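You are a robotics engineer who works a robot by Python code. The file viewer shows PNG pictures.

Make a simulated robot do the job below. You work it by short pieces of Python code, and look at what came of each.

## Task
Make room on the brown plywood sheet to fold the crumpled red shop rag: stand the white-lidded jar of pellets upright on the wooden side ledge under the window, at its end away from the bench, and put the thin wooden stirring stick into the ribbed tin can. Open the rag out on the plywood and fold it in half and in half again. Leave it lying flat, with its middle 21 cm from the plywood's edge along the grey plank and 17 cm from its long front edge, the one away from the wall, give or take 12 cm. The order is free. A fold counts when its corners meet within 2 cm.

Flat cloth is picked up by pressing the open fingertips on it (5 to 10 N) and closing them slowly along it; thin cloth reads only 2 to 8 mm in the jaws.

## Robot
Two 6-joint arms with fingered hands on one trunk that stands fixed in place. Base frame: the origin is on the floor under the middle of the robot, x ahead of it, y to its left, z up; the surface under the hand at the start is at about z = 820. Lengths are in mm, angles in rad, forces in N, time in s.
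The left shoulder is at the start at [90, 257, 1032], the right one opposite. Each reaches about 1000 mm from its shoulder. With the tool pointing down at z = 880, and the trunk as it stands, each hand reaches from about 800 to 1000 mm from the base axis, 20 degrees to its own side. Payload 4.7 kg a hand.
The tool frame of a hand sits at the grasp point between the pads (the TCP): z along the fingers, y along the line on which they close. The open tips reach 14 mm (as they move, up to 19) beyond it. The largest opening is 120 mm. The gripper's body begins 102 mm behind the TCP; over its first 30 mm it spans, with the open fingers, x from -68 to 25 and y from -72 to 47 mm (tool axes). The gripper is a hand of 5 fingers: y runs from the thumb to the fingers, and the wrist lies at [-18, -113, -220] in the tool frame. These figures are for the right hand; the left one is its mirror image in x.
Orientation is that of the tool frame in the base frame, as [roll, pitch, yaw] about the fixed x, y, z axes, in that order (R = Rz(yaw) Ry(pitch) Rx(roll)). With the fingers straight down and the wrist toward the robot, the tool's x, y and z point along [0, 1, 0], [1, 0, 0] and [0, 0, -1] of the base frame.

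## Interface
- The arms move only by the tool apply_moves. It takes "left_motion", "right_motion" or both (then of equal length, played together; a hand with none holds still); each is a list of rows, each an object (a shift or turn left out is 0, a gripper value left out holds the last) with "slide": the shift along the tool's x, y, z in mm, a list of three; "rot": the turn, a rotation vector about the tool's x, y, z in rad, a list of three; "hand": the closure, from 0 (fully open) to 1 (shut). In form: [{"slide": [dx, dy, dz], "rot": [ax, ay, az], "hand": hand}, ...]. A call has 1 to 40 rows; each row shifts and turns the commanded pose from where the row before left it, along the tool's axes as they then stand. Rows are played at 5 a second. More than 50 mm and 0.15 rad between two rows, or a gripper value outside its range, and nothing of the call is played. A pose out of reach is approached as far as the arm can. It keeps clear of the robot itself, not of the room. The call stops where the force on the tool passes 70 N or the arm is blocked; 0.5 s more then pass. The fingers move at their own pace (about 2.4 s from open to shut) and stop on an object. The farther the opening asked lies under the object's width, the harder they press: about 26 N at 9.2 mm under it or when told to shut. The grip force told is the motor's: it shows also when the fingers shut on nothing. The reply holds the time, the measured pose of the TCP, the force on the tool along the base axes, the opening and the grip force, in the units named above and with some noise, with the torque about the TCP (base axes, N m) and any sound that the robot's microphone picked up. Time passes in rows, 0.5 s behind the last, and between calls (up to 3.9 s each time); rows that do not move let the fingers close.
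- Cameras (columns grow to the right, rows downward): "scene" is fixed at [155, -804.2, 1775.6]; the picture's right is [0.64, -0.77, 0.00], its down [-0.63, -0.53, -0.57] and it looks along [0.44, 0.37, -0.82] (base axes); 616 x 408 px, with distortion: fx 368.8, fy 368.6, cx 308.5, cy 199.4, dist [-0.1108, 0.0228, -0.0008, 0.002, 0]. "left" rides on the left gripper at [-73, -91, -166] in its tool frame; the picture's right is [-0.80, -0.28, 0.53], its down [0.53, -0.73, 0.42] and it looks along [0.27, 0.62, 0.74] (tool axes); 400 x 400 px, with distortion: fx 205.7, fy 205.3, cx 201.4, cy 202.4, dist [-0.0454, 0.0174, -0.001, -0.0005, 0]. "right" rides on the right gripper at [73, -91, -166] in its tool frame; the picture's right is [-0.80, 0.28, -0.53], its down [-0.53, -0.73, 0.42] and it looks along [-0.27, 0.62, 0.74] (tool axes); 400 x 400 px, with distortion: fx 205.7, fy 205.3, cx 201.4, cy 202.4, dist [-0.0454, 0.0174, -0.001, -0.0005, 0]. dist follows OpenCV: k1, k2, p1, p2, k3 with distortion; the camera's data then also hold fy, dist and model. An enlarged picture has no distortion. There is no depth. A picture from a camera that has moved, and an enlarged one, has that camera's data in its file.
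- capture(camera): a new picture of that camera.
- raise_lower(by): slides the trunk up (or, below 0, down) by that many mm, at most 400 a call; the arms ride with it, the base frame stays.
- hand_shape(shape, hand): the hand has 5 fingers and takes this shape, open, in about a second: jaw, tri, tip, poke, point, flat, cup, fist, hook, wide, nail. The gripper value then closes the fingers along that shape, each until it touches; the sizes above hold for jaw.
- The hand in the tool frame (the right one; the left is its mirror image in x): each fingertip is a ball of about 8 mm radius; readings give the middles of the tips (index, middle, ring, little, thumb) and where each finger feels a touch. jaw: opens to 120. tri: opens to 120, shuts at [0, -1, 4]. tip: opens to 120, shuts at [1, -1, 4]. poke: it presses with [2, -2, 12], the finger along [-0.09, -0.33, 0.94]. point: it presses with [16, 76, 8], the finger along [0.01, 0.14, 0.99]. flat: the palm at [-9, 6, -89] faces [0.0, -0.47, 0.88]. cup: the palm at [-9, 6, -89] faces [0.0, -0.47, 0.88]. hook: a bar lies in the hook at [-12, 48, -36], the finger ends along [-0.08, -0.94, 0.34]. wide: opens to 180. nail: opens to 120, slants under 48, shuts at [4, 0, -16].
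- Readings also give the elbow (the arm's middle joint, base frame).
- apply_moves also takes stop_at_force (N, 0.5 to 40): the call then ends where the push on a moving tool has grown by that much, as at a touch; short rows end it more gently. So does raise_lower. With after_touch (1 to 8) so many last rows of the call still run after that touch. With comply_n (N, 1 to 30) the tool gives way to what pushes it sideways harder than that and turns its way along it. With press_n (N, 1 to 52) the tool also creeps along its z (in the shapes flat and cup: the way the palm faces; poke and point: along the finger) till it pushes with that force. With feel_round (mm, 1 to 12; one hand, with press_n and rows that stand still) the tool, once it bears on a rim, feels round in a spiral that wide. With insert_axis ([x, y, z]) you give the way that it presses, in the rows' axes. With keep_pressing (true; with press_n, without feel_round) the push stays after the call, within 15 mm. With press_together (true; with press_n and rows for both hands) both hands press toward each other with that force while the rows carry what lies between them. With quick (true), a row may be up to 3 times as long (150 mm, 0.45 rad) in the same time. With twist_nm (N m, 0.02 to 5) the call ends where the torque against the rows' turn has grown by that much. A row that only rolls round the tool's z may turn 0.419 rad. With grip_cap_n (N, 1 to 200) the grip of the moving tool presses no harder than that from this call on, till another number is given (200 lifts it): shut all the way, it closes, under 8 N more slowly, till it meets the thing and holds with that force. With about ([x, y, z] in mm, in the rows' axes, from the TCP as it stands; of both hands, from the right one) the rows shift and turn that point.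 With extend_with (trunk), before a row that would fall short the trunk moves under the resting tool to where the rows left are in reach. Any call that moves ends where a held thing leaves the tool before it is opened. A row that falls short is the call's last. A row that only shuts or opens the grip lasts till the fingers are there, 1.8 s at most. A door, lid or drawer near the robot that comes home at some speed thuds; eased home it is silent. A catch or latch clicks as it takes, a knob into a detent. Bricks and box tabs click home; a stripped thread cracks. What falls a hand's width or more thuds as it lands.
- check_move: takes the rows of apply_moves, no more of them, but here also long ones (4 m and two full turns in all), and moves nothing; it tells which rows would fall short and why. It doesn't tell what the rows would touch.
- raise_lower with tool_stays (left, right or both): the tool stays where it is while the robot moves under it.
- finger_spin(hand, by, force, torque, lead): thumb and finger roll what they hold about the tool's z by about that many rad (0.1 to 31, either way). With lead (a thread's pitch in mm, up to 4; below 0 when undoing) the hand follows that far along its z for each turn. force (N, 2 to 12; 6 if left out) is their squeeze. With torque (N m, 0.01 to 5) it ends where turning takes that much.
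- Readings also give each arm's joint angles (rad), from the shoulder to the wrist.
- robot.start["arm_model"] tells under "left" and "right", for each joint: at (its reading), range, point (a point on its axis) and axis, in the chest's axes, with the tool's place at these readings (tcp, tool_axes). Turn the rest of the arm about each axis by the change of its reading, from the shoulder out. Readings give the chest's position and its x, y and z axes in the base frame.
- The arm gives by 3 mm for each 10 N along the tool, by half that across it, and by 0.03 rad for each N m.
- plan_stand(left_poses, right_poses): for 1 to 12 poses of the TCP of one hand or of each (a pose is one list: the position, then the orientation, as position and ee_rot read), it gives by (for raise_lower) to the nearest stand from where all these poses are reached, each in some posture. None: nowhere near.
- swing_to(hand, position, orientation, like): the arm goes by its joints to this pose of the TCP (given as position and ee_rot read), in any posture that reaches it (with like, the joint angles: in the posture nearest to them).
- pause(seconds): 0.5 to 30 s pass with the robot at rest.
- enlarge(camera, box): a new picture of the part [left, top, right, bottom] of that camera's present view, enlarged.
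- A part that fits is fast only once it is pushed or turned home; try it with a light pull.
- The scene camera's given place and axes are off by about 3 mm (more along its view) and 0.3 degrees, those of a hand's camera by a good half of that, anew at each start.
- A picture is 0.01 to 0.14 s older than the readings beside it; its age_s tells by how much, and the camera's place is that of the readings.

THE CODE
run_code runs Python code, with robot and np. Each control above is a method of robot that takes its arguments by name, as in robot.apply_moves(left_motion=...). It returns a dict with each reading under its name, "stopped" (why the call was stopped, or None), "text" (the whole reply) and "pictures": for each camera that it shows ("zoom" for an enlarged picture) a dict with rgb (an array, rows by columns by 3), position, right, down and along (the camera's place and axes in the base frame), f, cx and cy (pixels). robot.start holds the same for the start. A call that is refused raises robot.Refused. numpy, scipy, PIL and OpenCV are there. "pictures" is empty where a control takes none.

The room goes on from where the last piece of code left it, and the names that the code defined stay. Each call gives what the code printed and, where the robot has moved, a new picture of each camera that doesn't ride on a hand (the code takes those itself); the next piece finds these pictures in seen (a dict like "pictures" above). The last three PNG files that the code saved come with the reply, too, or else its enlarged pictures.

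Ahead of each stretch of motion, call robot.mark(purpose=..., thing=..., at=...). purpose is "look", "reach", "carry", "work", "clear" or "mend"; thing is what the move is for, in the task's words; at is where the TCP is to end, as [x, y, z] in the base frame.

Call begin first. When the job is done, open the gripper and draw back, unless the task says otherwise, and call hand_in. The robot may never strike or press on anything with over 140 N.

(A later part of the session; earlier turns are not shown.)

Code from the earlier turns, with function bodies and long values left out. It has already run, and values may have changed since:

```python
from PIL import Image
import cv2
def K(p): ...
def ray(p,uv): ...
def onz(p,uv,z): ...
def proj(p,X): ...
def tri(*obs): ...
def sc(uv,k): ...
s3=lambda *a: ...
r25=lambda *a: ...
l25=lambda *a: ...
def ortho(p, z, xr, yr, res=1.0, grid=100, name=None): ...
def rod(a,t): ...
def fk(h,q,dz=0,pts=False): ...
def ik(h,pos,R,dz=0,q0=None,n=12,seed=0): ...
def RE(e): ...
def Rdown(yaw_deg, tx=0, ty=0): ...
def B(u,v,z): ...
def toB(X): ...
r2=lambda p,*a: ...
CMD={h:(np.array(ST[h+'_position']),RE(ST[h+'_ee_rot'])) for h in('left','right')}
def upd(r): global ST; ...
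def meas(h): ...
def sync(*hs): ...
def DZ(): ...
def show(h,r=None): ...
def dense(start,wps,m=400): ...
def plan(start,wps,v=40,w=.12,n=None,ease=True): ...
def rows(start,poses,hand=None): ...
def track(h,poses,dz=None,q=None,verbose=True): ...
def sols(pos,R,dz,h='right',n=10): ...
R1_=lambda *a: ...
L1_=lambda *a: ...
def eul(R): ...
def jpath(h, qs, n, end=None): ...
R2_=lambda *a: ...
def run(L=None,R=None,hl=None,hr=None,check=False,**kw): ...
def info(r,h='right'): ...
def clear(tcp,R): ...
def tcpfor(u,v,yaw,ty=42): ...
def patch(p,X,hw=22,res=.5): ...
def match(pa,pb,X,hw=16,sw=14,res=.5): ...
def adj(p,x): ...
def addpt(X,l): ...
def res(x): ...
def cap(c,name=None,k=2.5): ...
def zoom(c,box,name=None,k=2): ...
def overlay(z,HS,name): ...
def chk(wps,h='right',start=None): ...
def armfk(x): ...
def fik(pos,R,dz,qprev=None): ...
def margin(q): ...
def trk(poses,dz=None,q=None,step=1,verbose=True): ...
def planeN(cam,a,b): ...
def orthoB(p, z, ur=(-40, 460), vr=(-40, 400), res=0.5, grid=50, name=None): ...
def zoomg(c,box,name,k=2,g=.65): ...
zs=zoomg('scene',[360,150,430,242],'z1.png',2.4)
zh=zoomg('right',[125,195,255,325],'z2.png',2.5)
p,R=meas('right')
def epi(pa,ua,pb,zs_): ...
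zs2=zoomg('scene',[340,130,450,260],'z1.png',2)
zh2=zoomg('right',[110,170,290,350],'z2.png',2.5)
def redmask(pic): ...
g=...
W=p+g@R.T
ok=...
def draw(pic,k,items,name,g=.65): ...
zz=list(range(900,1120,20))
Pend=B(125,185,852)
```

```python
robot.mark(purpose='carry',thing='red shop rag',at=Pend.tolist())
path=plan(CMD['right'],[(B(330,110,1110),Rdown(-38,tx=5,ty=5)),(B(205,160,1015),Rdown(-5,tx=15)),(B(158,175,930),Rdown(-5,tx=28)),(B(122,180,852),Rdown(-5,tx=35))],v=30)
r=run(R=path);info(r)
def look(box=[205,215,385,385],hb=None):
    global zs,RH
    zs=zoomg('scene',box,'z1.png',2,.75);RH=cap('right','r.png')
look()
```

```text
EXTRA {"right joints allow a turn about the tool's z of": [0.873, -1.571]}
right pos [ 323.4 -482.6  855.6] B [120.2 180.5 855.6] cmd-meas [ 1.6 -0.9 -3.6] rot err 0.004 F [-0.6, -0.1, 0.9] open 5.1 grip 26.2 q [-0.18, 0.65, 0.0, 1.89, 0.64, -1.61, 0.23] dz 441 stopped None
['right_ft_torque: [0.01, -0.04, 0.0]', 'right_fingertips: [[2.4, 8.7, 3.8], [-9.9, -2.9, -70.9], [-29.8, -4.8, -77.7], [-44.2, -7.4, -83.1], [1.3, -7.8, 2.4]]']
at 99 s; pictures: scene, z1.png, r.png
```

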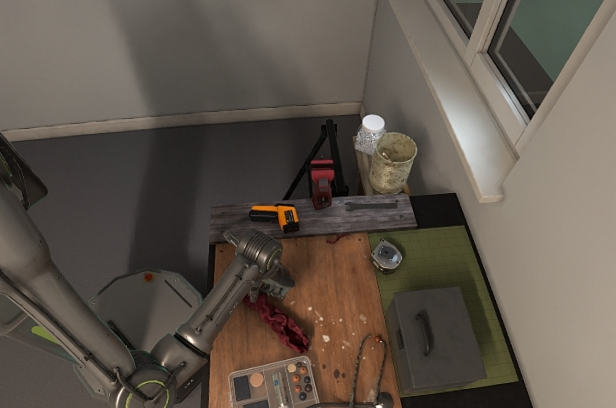

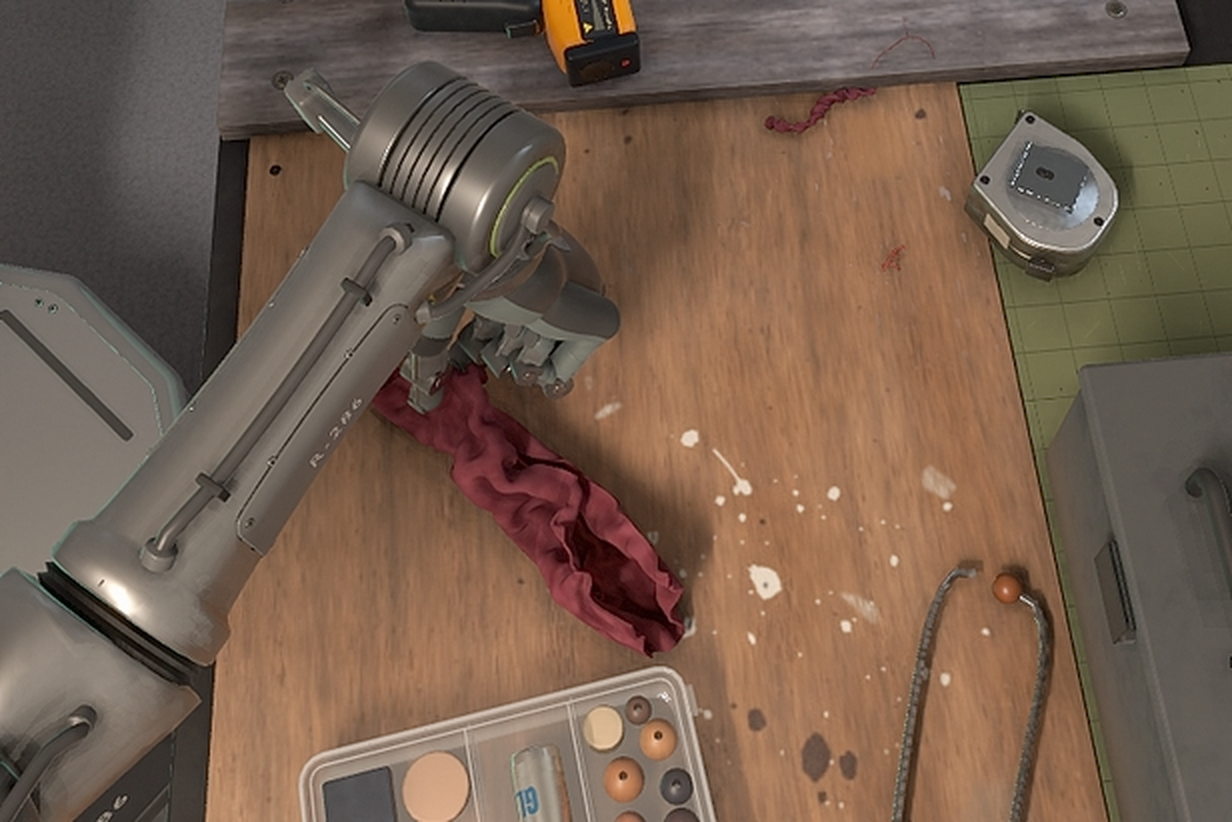

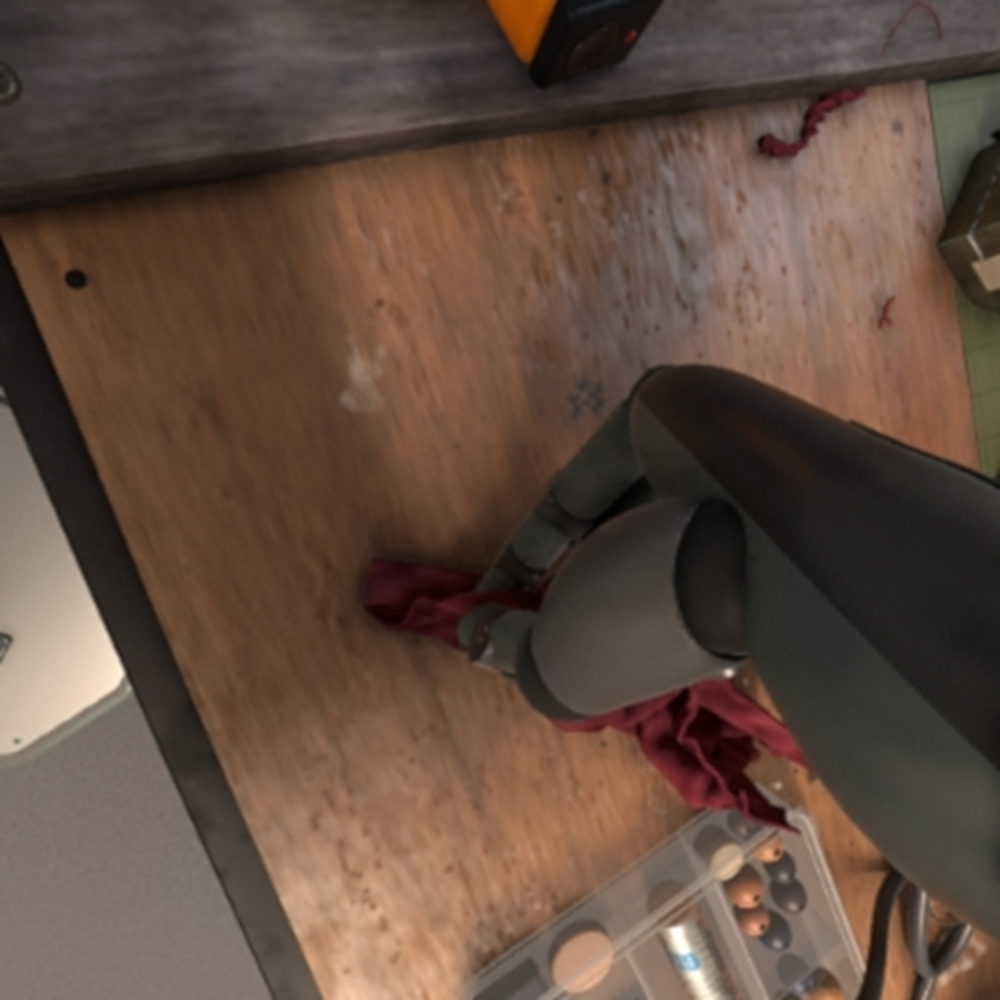

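```python
zs=zoomg('scene',[232,280,322,360],'z1.png',2.2,.6);zh=zoomg('right',[130,190,340,360],'z2.png',2.5,.6)
orthoB(zs,835,(50,300),(120,350),res=.25,name='o1.png');
```

```text
at 99 s; pictures: z1.png, z2.png, o1.png
```

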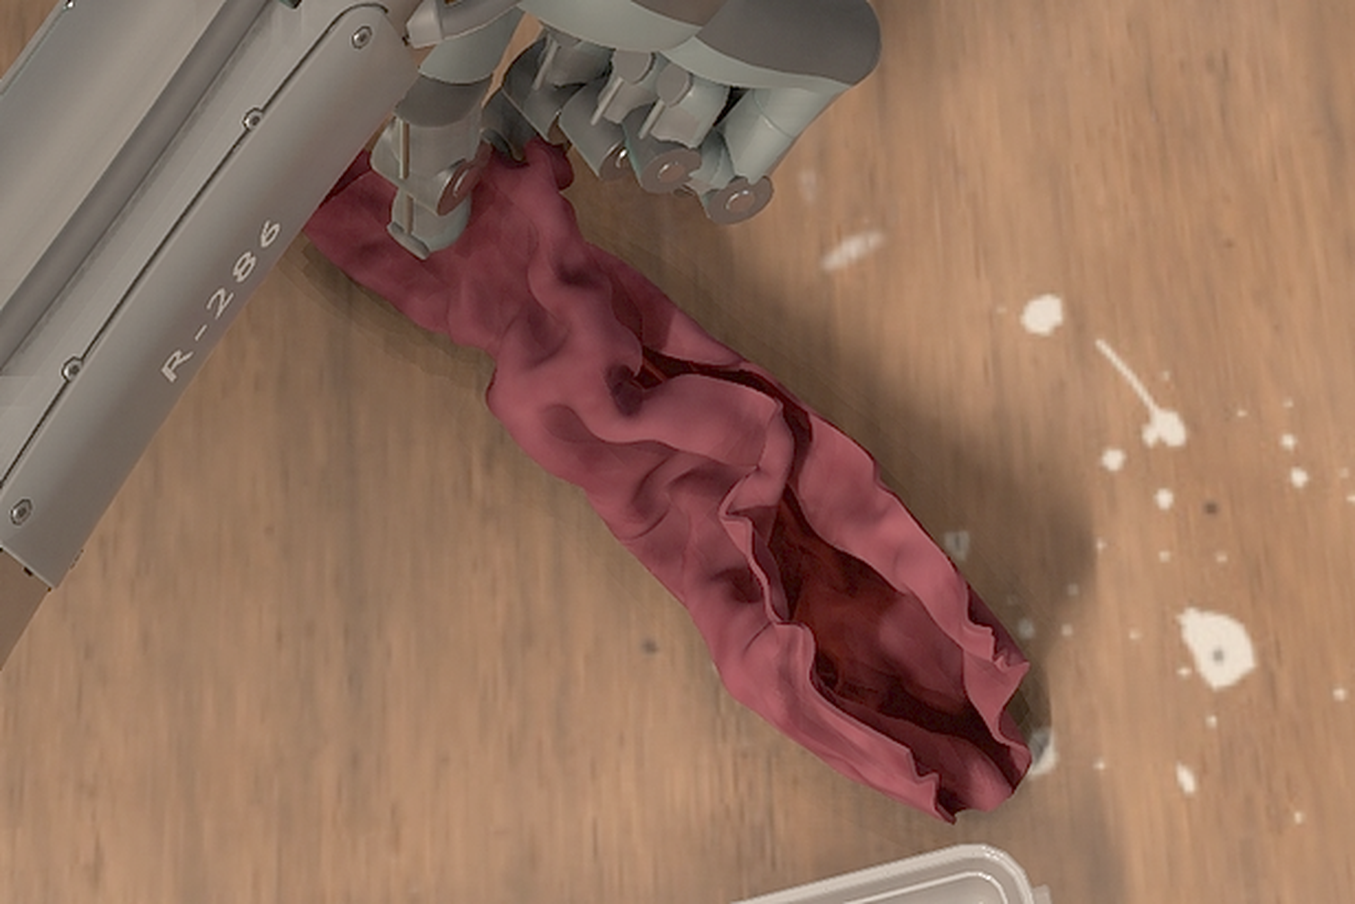

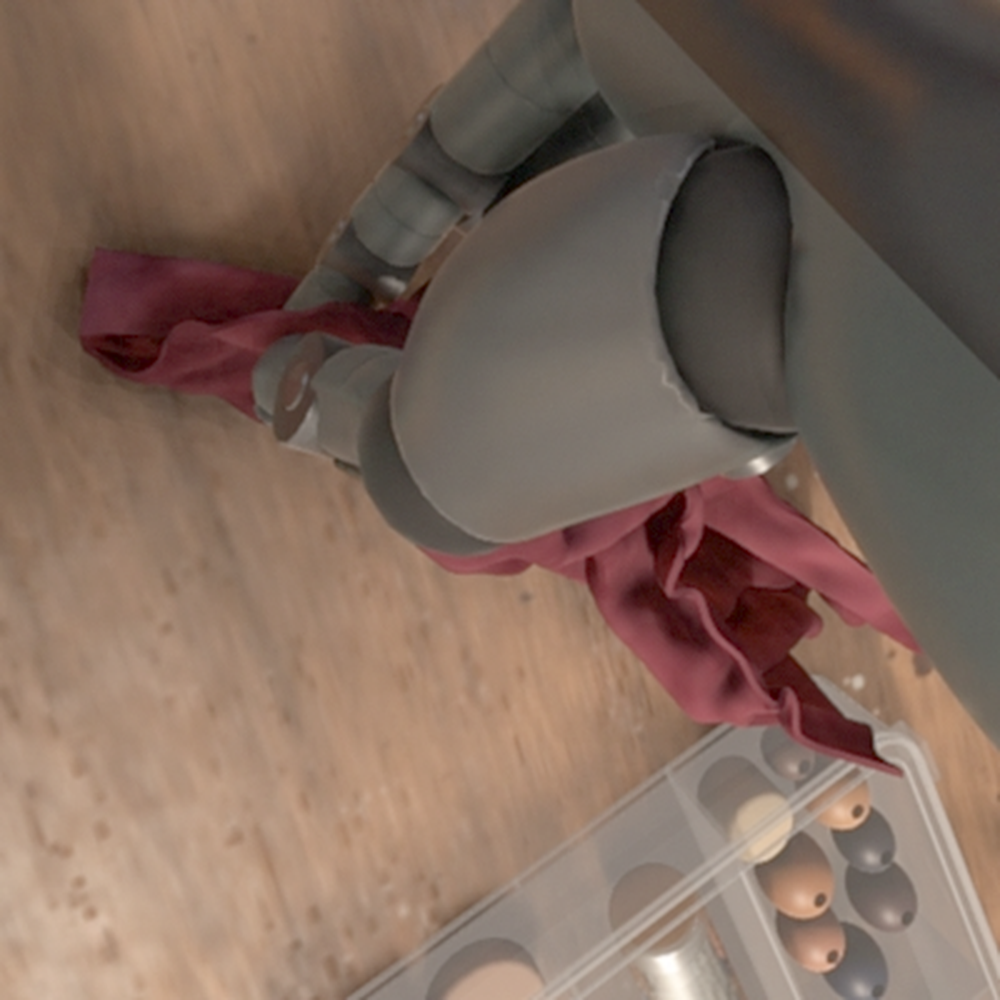

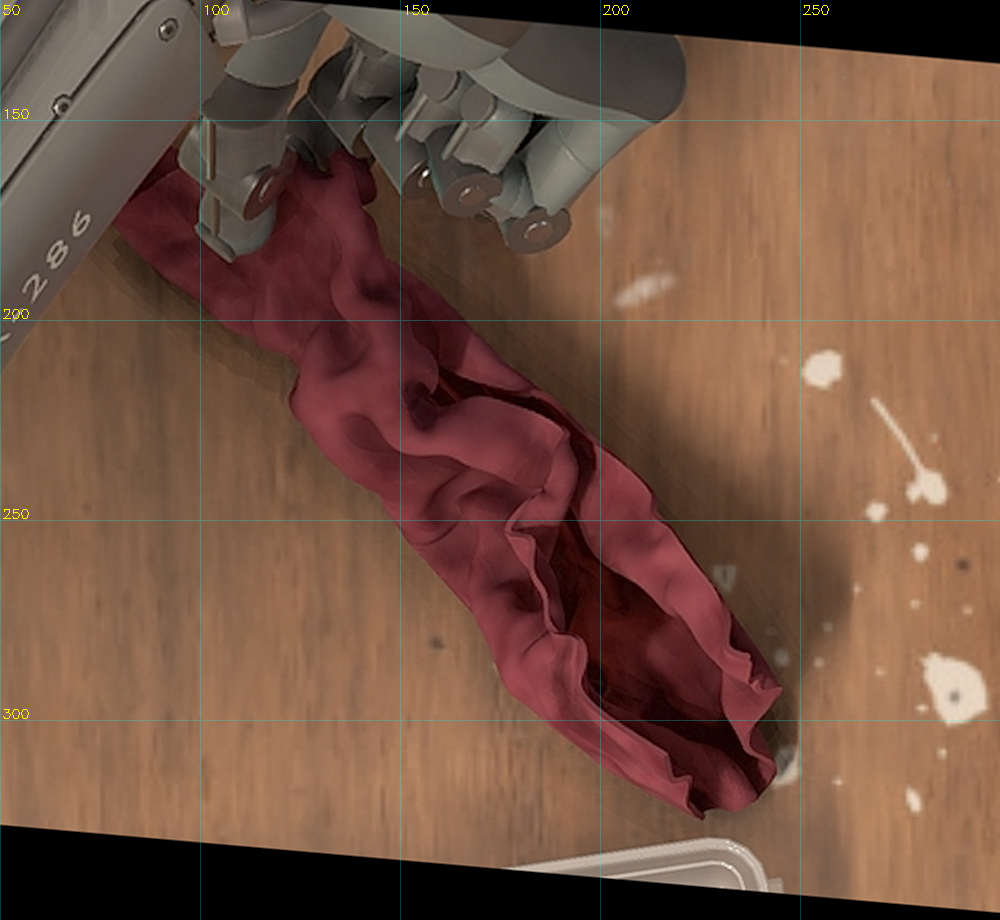

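```python
Pend=B(135,200,843)
robot.mark(purpose='carry',thing='red shop rag',at=Pend.tolist())
path=plan(CMD['right'],[(B(128,165,885),Rdown(15,tx=15)),(B(135,175,875),Rdown(36,tx=-8)),(Pend,Rdown(42,tx=-25))],v=20,w=.11)
q,mn=trk(path,step=3)
if run(R=path,check=True):
    r=run(R=path);info(r);look([215,235,365,375])
```

```text
[ 326.6 -482.5  855.8] e0 mg0.43 jump0.03 [-0.18, 0.65, 1.88, 0.64, -1.58, 0.19] el [  26. -527. 1105.]
[ 337.4 -477.8  879.7] e0 mg0.52 jump0.08 [-0.26, 0.72, 2.0, 0.7, -1.38, 0.07] el [  -6. -547. 1127.]
[ 339.7 -478.2  884.3] e0 mg0.50 jump0.13 [-0.38, 0.79, 2.01, 0.84, -1.05, -0.17] el [ -47. -566. 1158.]
[ 338.5 -485.8  878.2] e0 mg0.62 jump0.21 [-0.46, 0.85, 1.89, 1.25, -0.74, -0.69] el [ -72. -580. 1185.]
[ 328.5 -499.4  857.6] e0 mg0.67 jump0.31 [-0.48, 0.83, 1.62, 1.98, -0.72, -1.54] el [ -82. -573. 1182.]
[ 320.  -506.9  843. ] e0 mg0.65 jump0.08 [-0.46, 0.8, 1.47, 2.21, -0.84, -1.83] el [ -77. -565. 1170.]
every row is in reach
EXTRA {"right joints allow a turn about the tool's z of": [0.698, -2.094]}
right pos [ 318.  -507.5  845.5] B [134.  201.9 845.5] cmd-meas [ 2.   0.6 -2.5] rot err 0.005 F [0.7, -0.6, -0.1] open 5.1 grip 25.7 q [-0.48, 0.81, 0.0, 1.5, 2.22, -0.82, -1.82] dz 440 stopped None
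['right_ft_torque: [0.03, -0.01, -0.03]', 'right_fingertips: [[2.4, 8.7, 3.8], [-9.9, -2.9, -70.9], [-29.8, -4.8, -77.7], [-44.2, -7.4, -83.1], [2.5, -6.6, 2.2]]']
at 102 s; pictures: scene, z1.png, r.png
```

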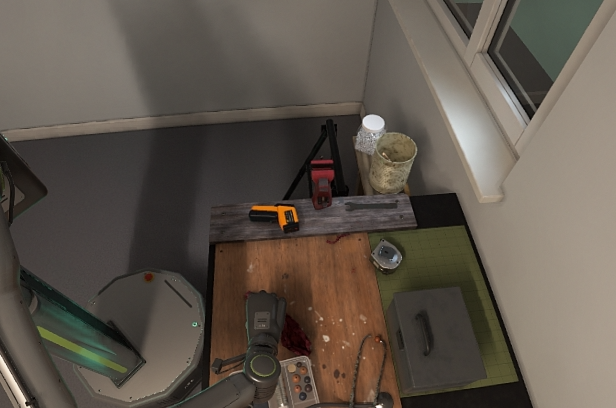

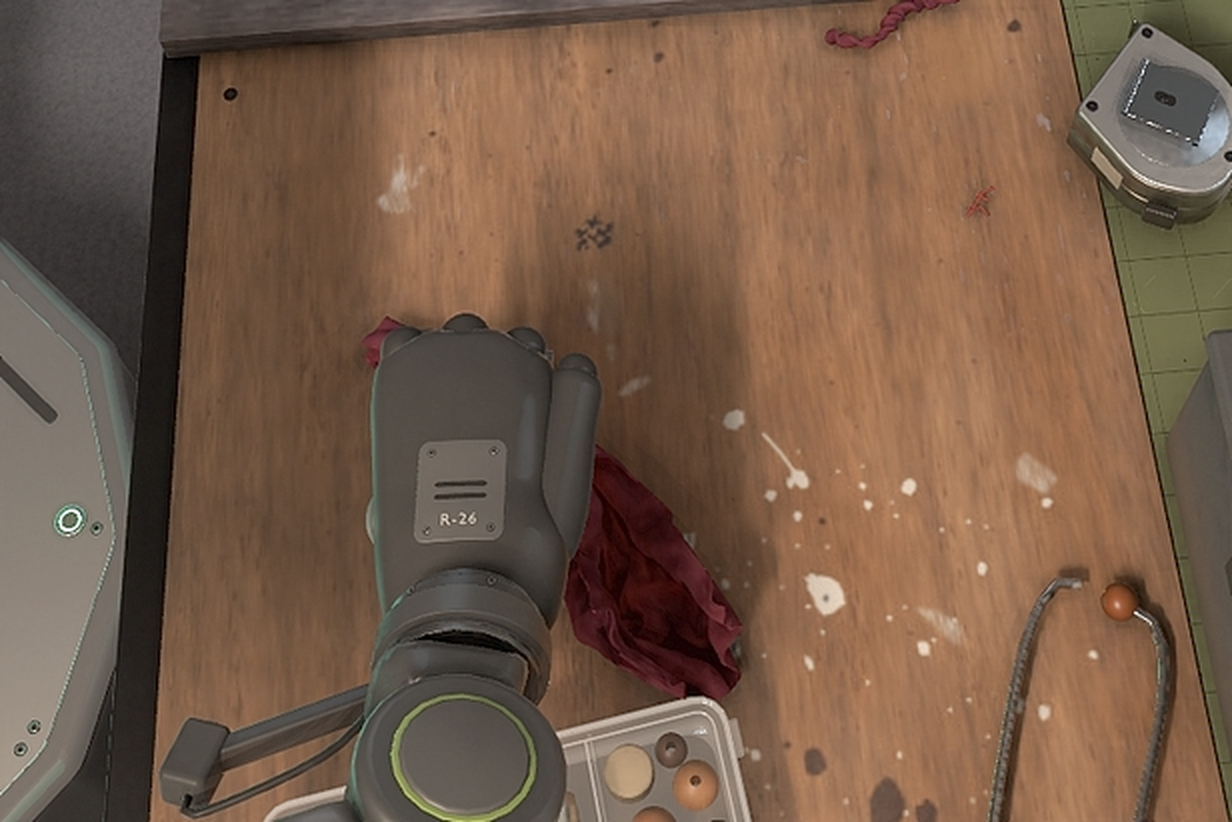

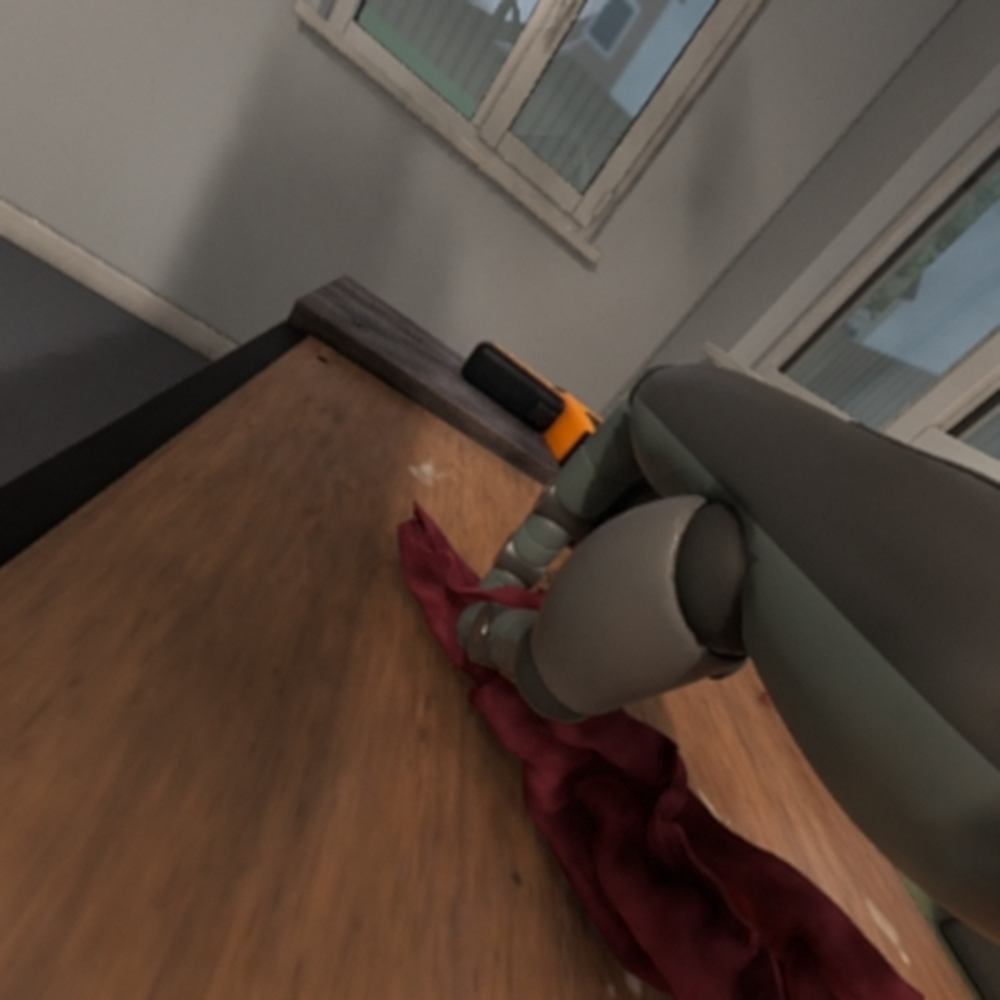

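```python
top=B(290,140,1055)
robot.mark(purpose='mend',thing='red shop rag',at=top.tolist())
path=plan(CMD['right'],[(B(150,195,940),Rdown(15,tx=-12)),(B(215,165,1035),Rdown(-12,tx=-5)),(top,Rdown(-28,tx=-5))],v=32,w=.13)
q,mn=trk(path,step=3)
if run(R=path,check=True):
    r=run(R=path);info(r);look([240,170,400,340]);zh=zoomg('right',[110,170,290,350],'z2.png',2.5)
```

```text
[ 320.2 -506.9  850.7] e0 mg0.67 jump0.05 [-0.48, 0.81, 1.53, 2.19, -0.77, -1.77] el [ -85. -568. 1177.]
[ 328.1 -511.   912.7] e0 mg0.53 jump0.47 [-0.62, 0.94, 1.9, 1.57, -0.38, -0.85] el [-115. -597. 1237.]
[ 355.2 -521.6  986.7] e0 mg0.33 jump0.33 [-0.62, 1.12, 2.19, 0.49, -0.56, 0.61] el [ -86. -639. 1293.]
[ 417.4 -545.9 1042.4] e0 mg0.26 jump0.15 [-0.39, 1.19, 2.25, 0.47, -1.02, 0.99] el [ -11. -660. 1291.]
[ 472.1 -574.1 1055. ] e0 mg0.36 jump0.03 [-0.19, 1.1, 2.16, 0.47, -1.25, 1.02] el [  43. -648. 1248.]
every row is in reach
EXTRA {"right joints allow a turn about the tool's z of": [0.873, -2.443]}
right pos [ 471.6 -574.6 1055.7] B [ 290.1  140.7 1055.7] cmd-meas [ 0.5  0.5 -0.7] rot err 0.008 F [0.5, 0.3, 0.6] open 5.1 grip 26.2 q [-0.2, 1.12, 0.0, 2.17, 0.48, -1.25, 1.05] dz 441 stopped None
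['right_ft_torque: [0.0, 0.02, -0.01]', 'right_fingertips: [[2.1, 9.4, 3.3], [-9.9, -2.9, -70.9], [-29.8, -4.8, -77.7], [-44.2, -7.4, -83.1], [2.8, -6.4, 2.0]]']
at 109 s; pictures: scene, z1.png, r.png, z2.png
```

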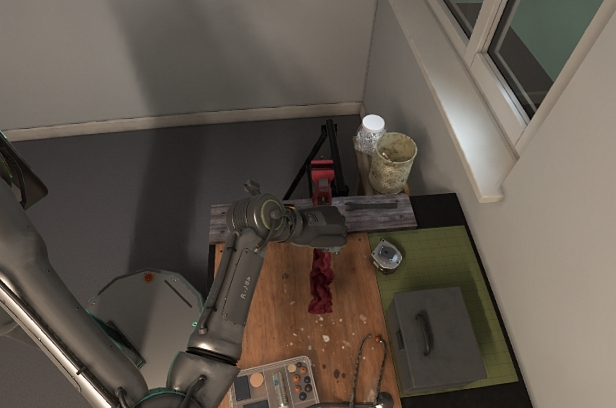

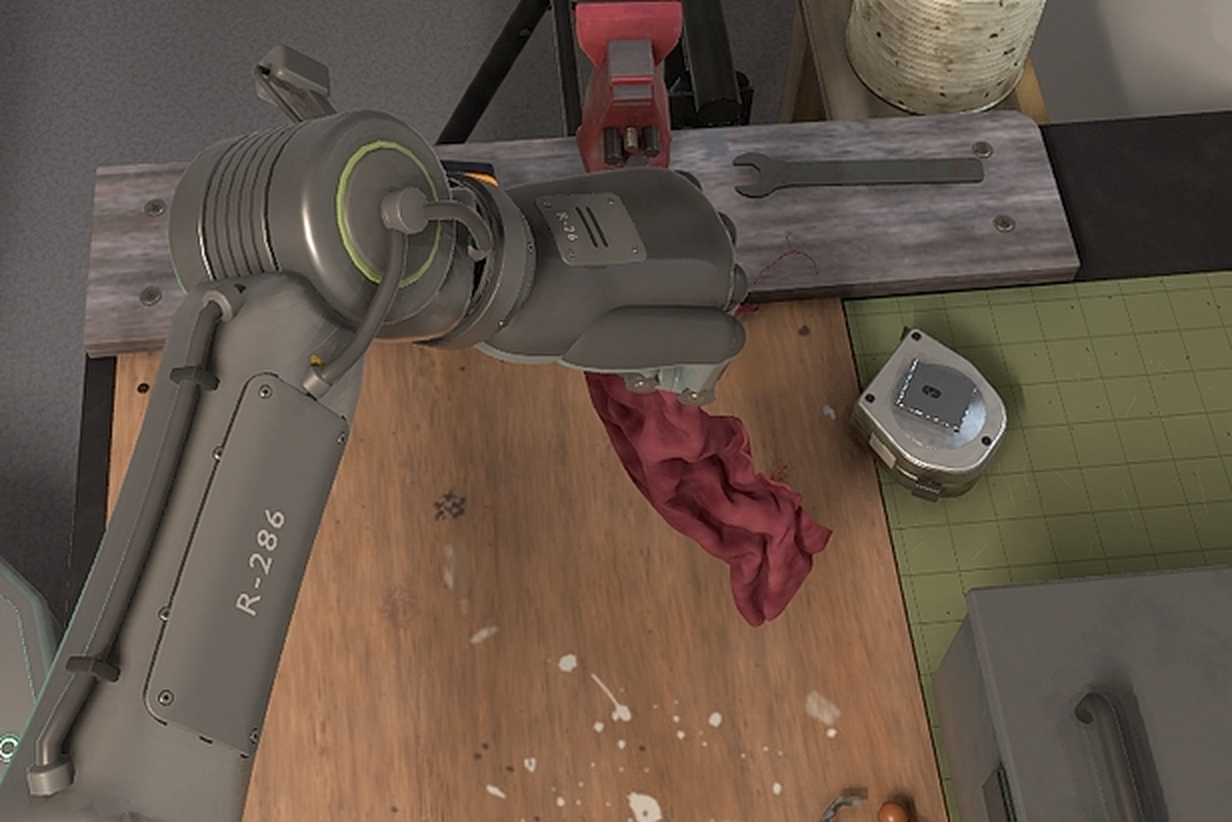

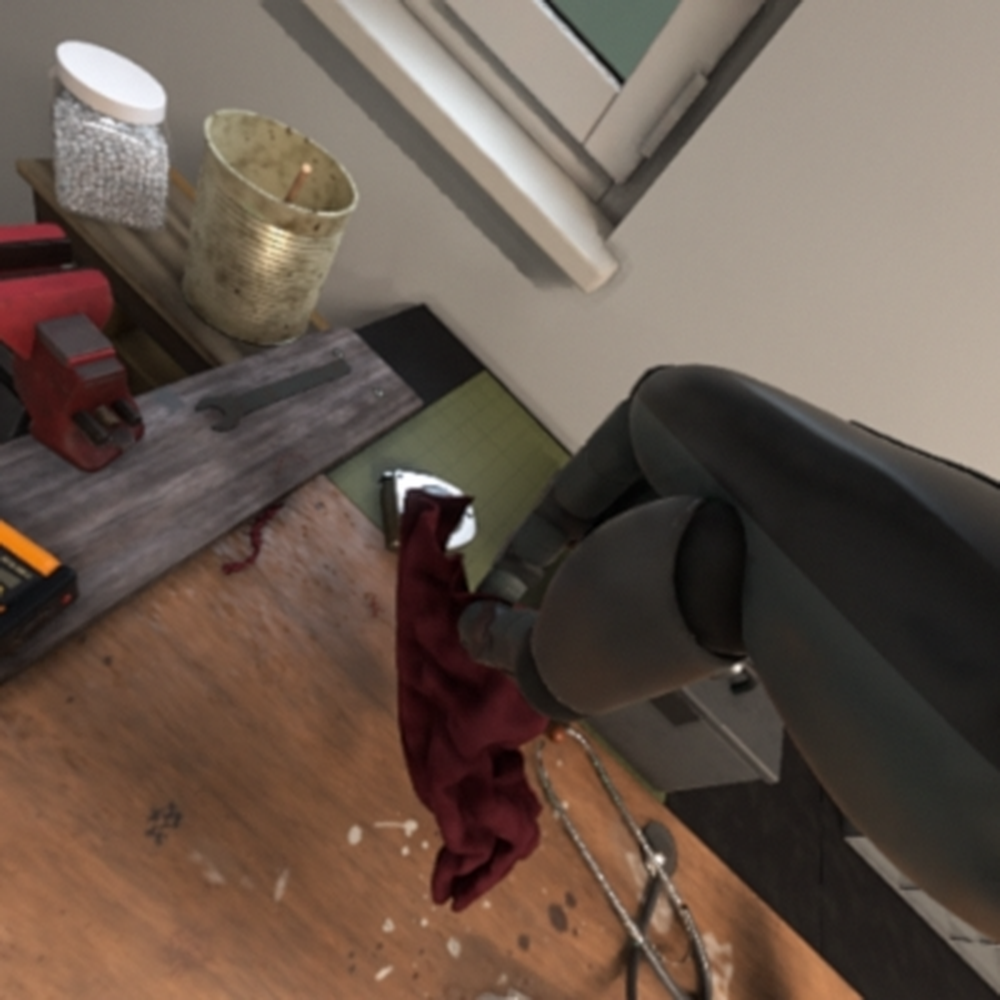

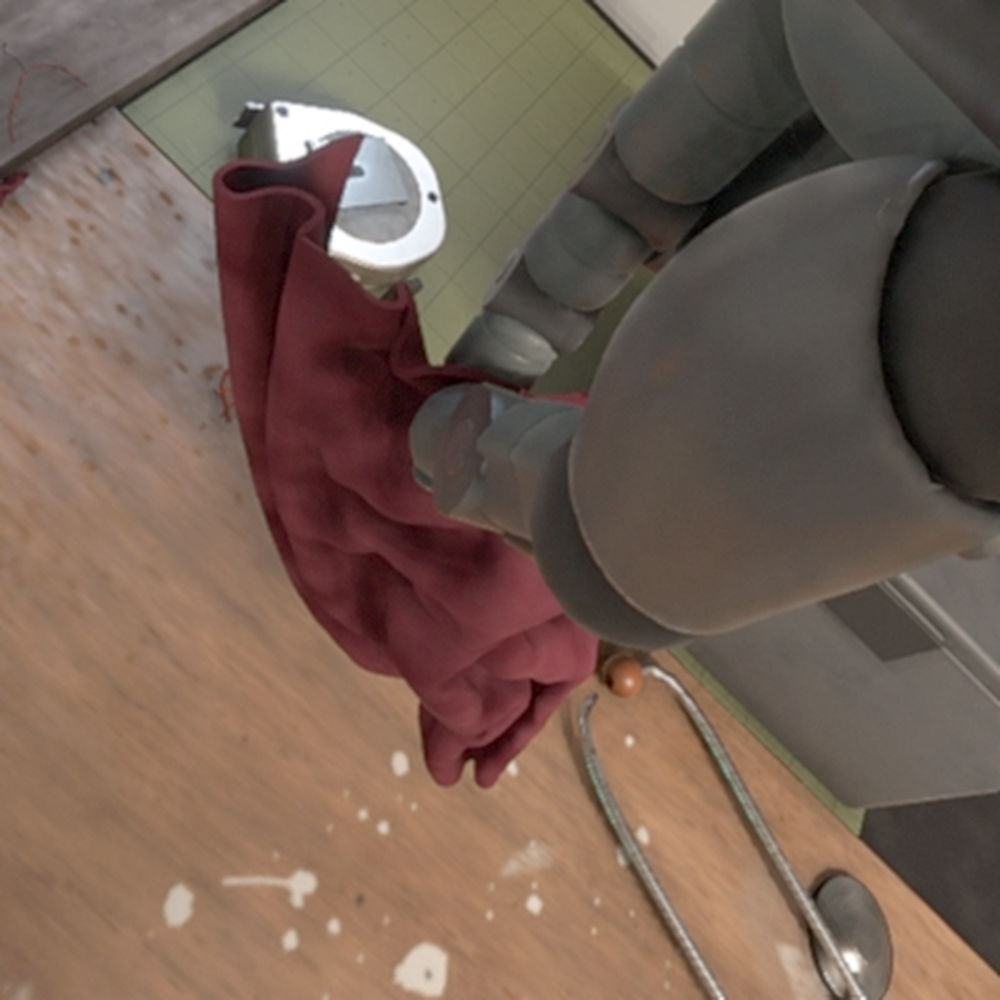

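```python
Pend=B(125,158,846)
robot.mark(purpose='carry',thing='red shop rag',at=Pend.tolist())
path=plan(CMD['right'],[(B(282,118,1000),Rdown(-18,tx=-10)),(B(205,125,915),Rdown(-8,tx=-20)),(Pend,Rdown(-5,tx=-25))],v=22,w=.1)
q,mn=trk(path,step=3)
if run(R=path,check=True):
    r=run(R=path);info(r);look([215,235,365,375])
```

```text
[ 474.4 -571.9 1048.7] e0 mg0.37 jump0.05 [-0.19, 1.08, 2.15, 0.46, -1.23, 0.99] el [  41. -643. 1240.]
[ 481.9 -551.7  997.5] e0 mg0.44 jump0.08 [-0.23, 0.91, 2.08, 0.36, -1.02, 0.77] el [  16. -604. 1184.]
[ 456.6 -524.5  950.4] e0 mg0.46 jump0.08 [-0.34, 0.77, 2.05, 0.24, -0.79, 0.65] el [ -35. -560. 1147.]
[ 417.9 -500.7  909.8] e0 mg0.50 jump0.08 [-0.46, 0.65, 2.01, 0.17, -0.55, 0.52] el [ -88. -516. 1130.]
[ 375.7 -481.1  870.6] e0 mg0.57 jump0.07 [-0.55, 0.54, 1.95, 0.16, -0.35, 0.41] el [-130. -472. 1121.]
[ 342.7 -470.1  846. ] e0 mg0.54 jump0.03 [-0.61, 0.48, 1.89, 0.23, -0.19, 0.26] el [-156. -446. 1122.]
every row is in reach
EXTRA {"right joints allow a turn about the tool's z of": [0.0, 0.0]}
right pos [ 341.8 -471.1  847.5] B [125.1 159.3 847.5] cmd-meas [ 0.9  1.  -1.5] rot err 0.006 F [1.3, -1.3, -2.4] open 4.3 grip 25.6 q [-0.62, 0.48, 0.0, 1.9, 0.18, -0.2, 0.31] dz 441 stopped None
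['right_ft_torque: [0.06, -0.05, 0.04]', 'right_fingertips: [[1.7, 7.7, 4.4], [-9.9, -2.9, -70.9], [-29.8, -4.8, -77.7], [-44.2, -7.4, -83.1], [1.5, -6.8, 2.0]]']
at 114 s; pictures: scene, z1.png, r.png
```

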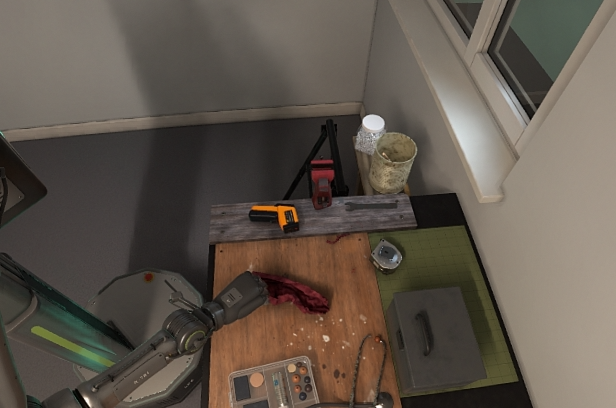

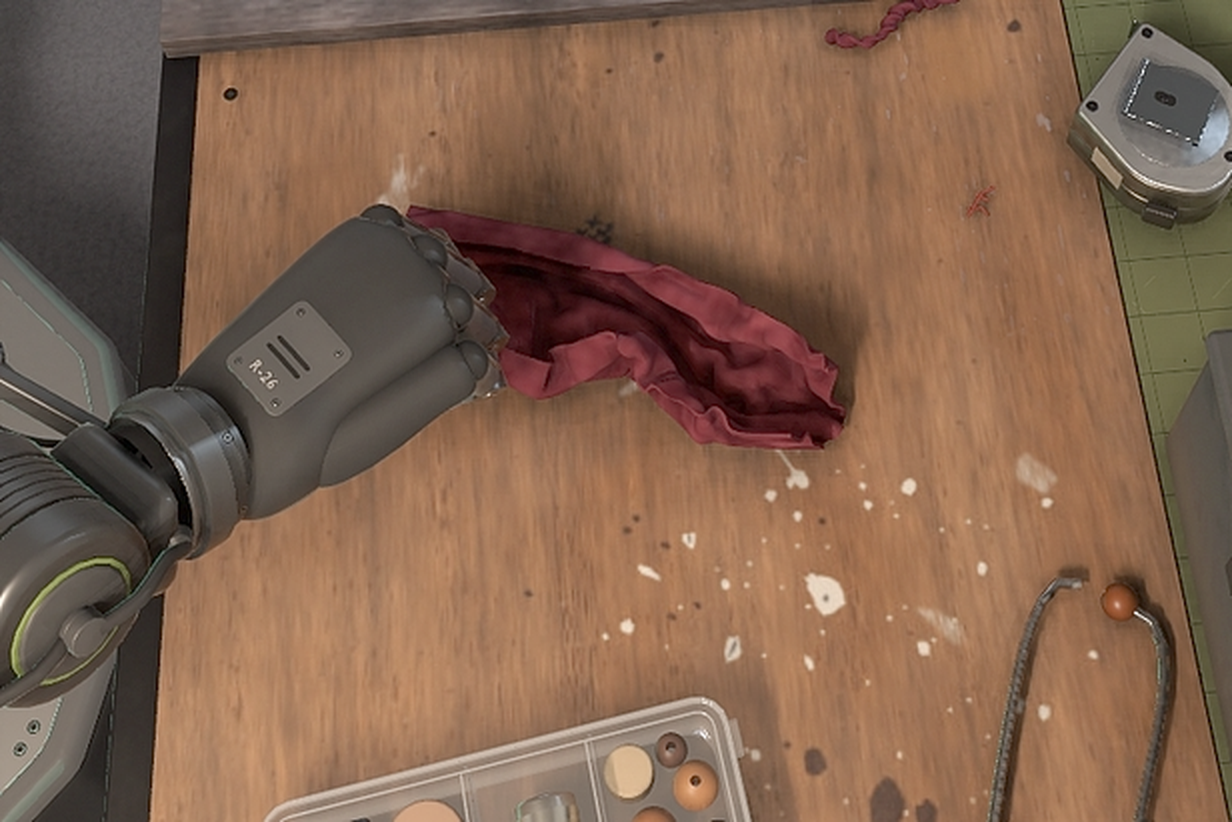

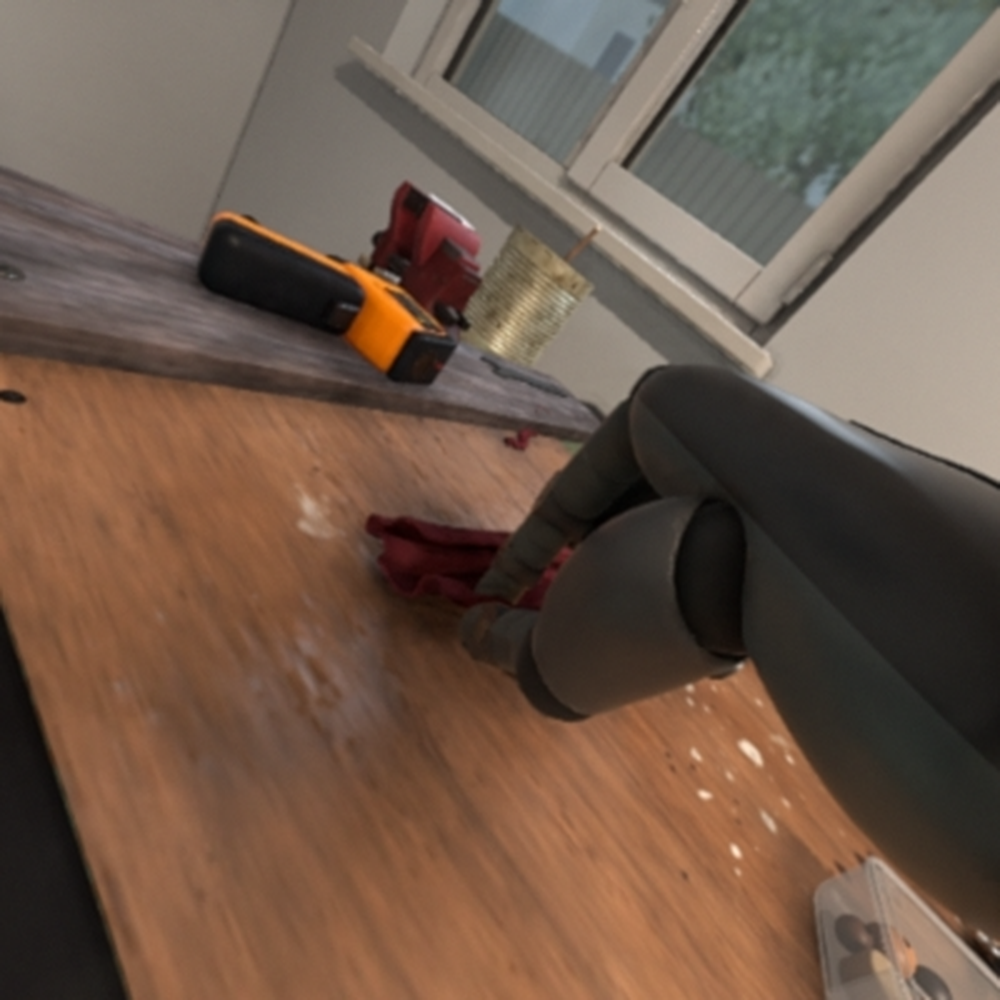

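```python
end=B(70,150,950)
robot.mark(purpose='clear',thing='red shop rag',at=end.tolist())
p0,R0_=CMD['right']
path=[(p0,R0_)]*2+plan(CMD['right'],[(B(105,165,880),Rdown(-5,tx=-12)),(end,Rdown(-5,tx=0))],v=30)
q,mn=trk(path,step=3)
if run(R=path,check=True):
    r=run(R=path,hr=.8);info(r)
    zs=zoomg('scene',[235,250,345,335],'z1.png',2.2,.6);RH=cap('right','r.png');orthoB(zs,835,(50,350),(40,260),res=.25,name='o1.png');
```

```text
[ 342.7 -470.1  846. ] e0 mg0.54 jump0.05 [-0.61, 0.48, 1.89, 0.23, -0.19, 0.26] el [-156. -445. 1122.]
[ 332.  -467.2  860.7] e0 mg0.52 jump0.14 [-0.62, 0.53, 2.0, 0.24, -0.4, 0.3] el [-158. -463. 1134.]
[ 312.9 -439.6  924.9] e0 mg0.22 jump0.16 [-0.58, 0.65, 2.3, 0.31, -0.94, 0.43] el [-136. -511. 1153.]
[ 309.4 -425.6  950. ] e0 mg0.13 jump0.06 [-0.55, 0.68, 2.39, 0.34, -1.12, 0.47] el [-120. -523. 1153.]
every row is in reach
EXTRA {"right joints allow a turn about the tool's z of": [1.396, -2.269]}
right pos [ 308.8 -427.   951.9] B [ 70.6 151.5 951.9] cmd-meas [ 0.6  1.4 -1.9] rot err 0.002 F [0.0, -0.1, -0.4] open 26.1 grip 0.1 q [-0.55, 0.68, 0.0, 2.4, 0.34, -1.12, 0.48] dz 441 stopped None
['right_ft_torque: [0.02, 0.01, -0.02]', 'right_fingertips: [[0.6, 20.1, 5.3], [-9.9, -6.2, -56.7], [-29.8, -8.2, -65.6], [-42.8, -9.1, -74.0], [0.0, -20.9, 3.1]]']
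at 117 s; pictures: scene, z1.png, r.png, o1.png
```

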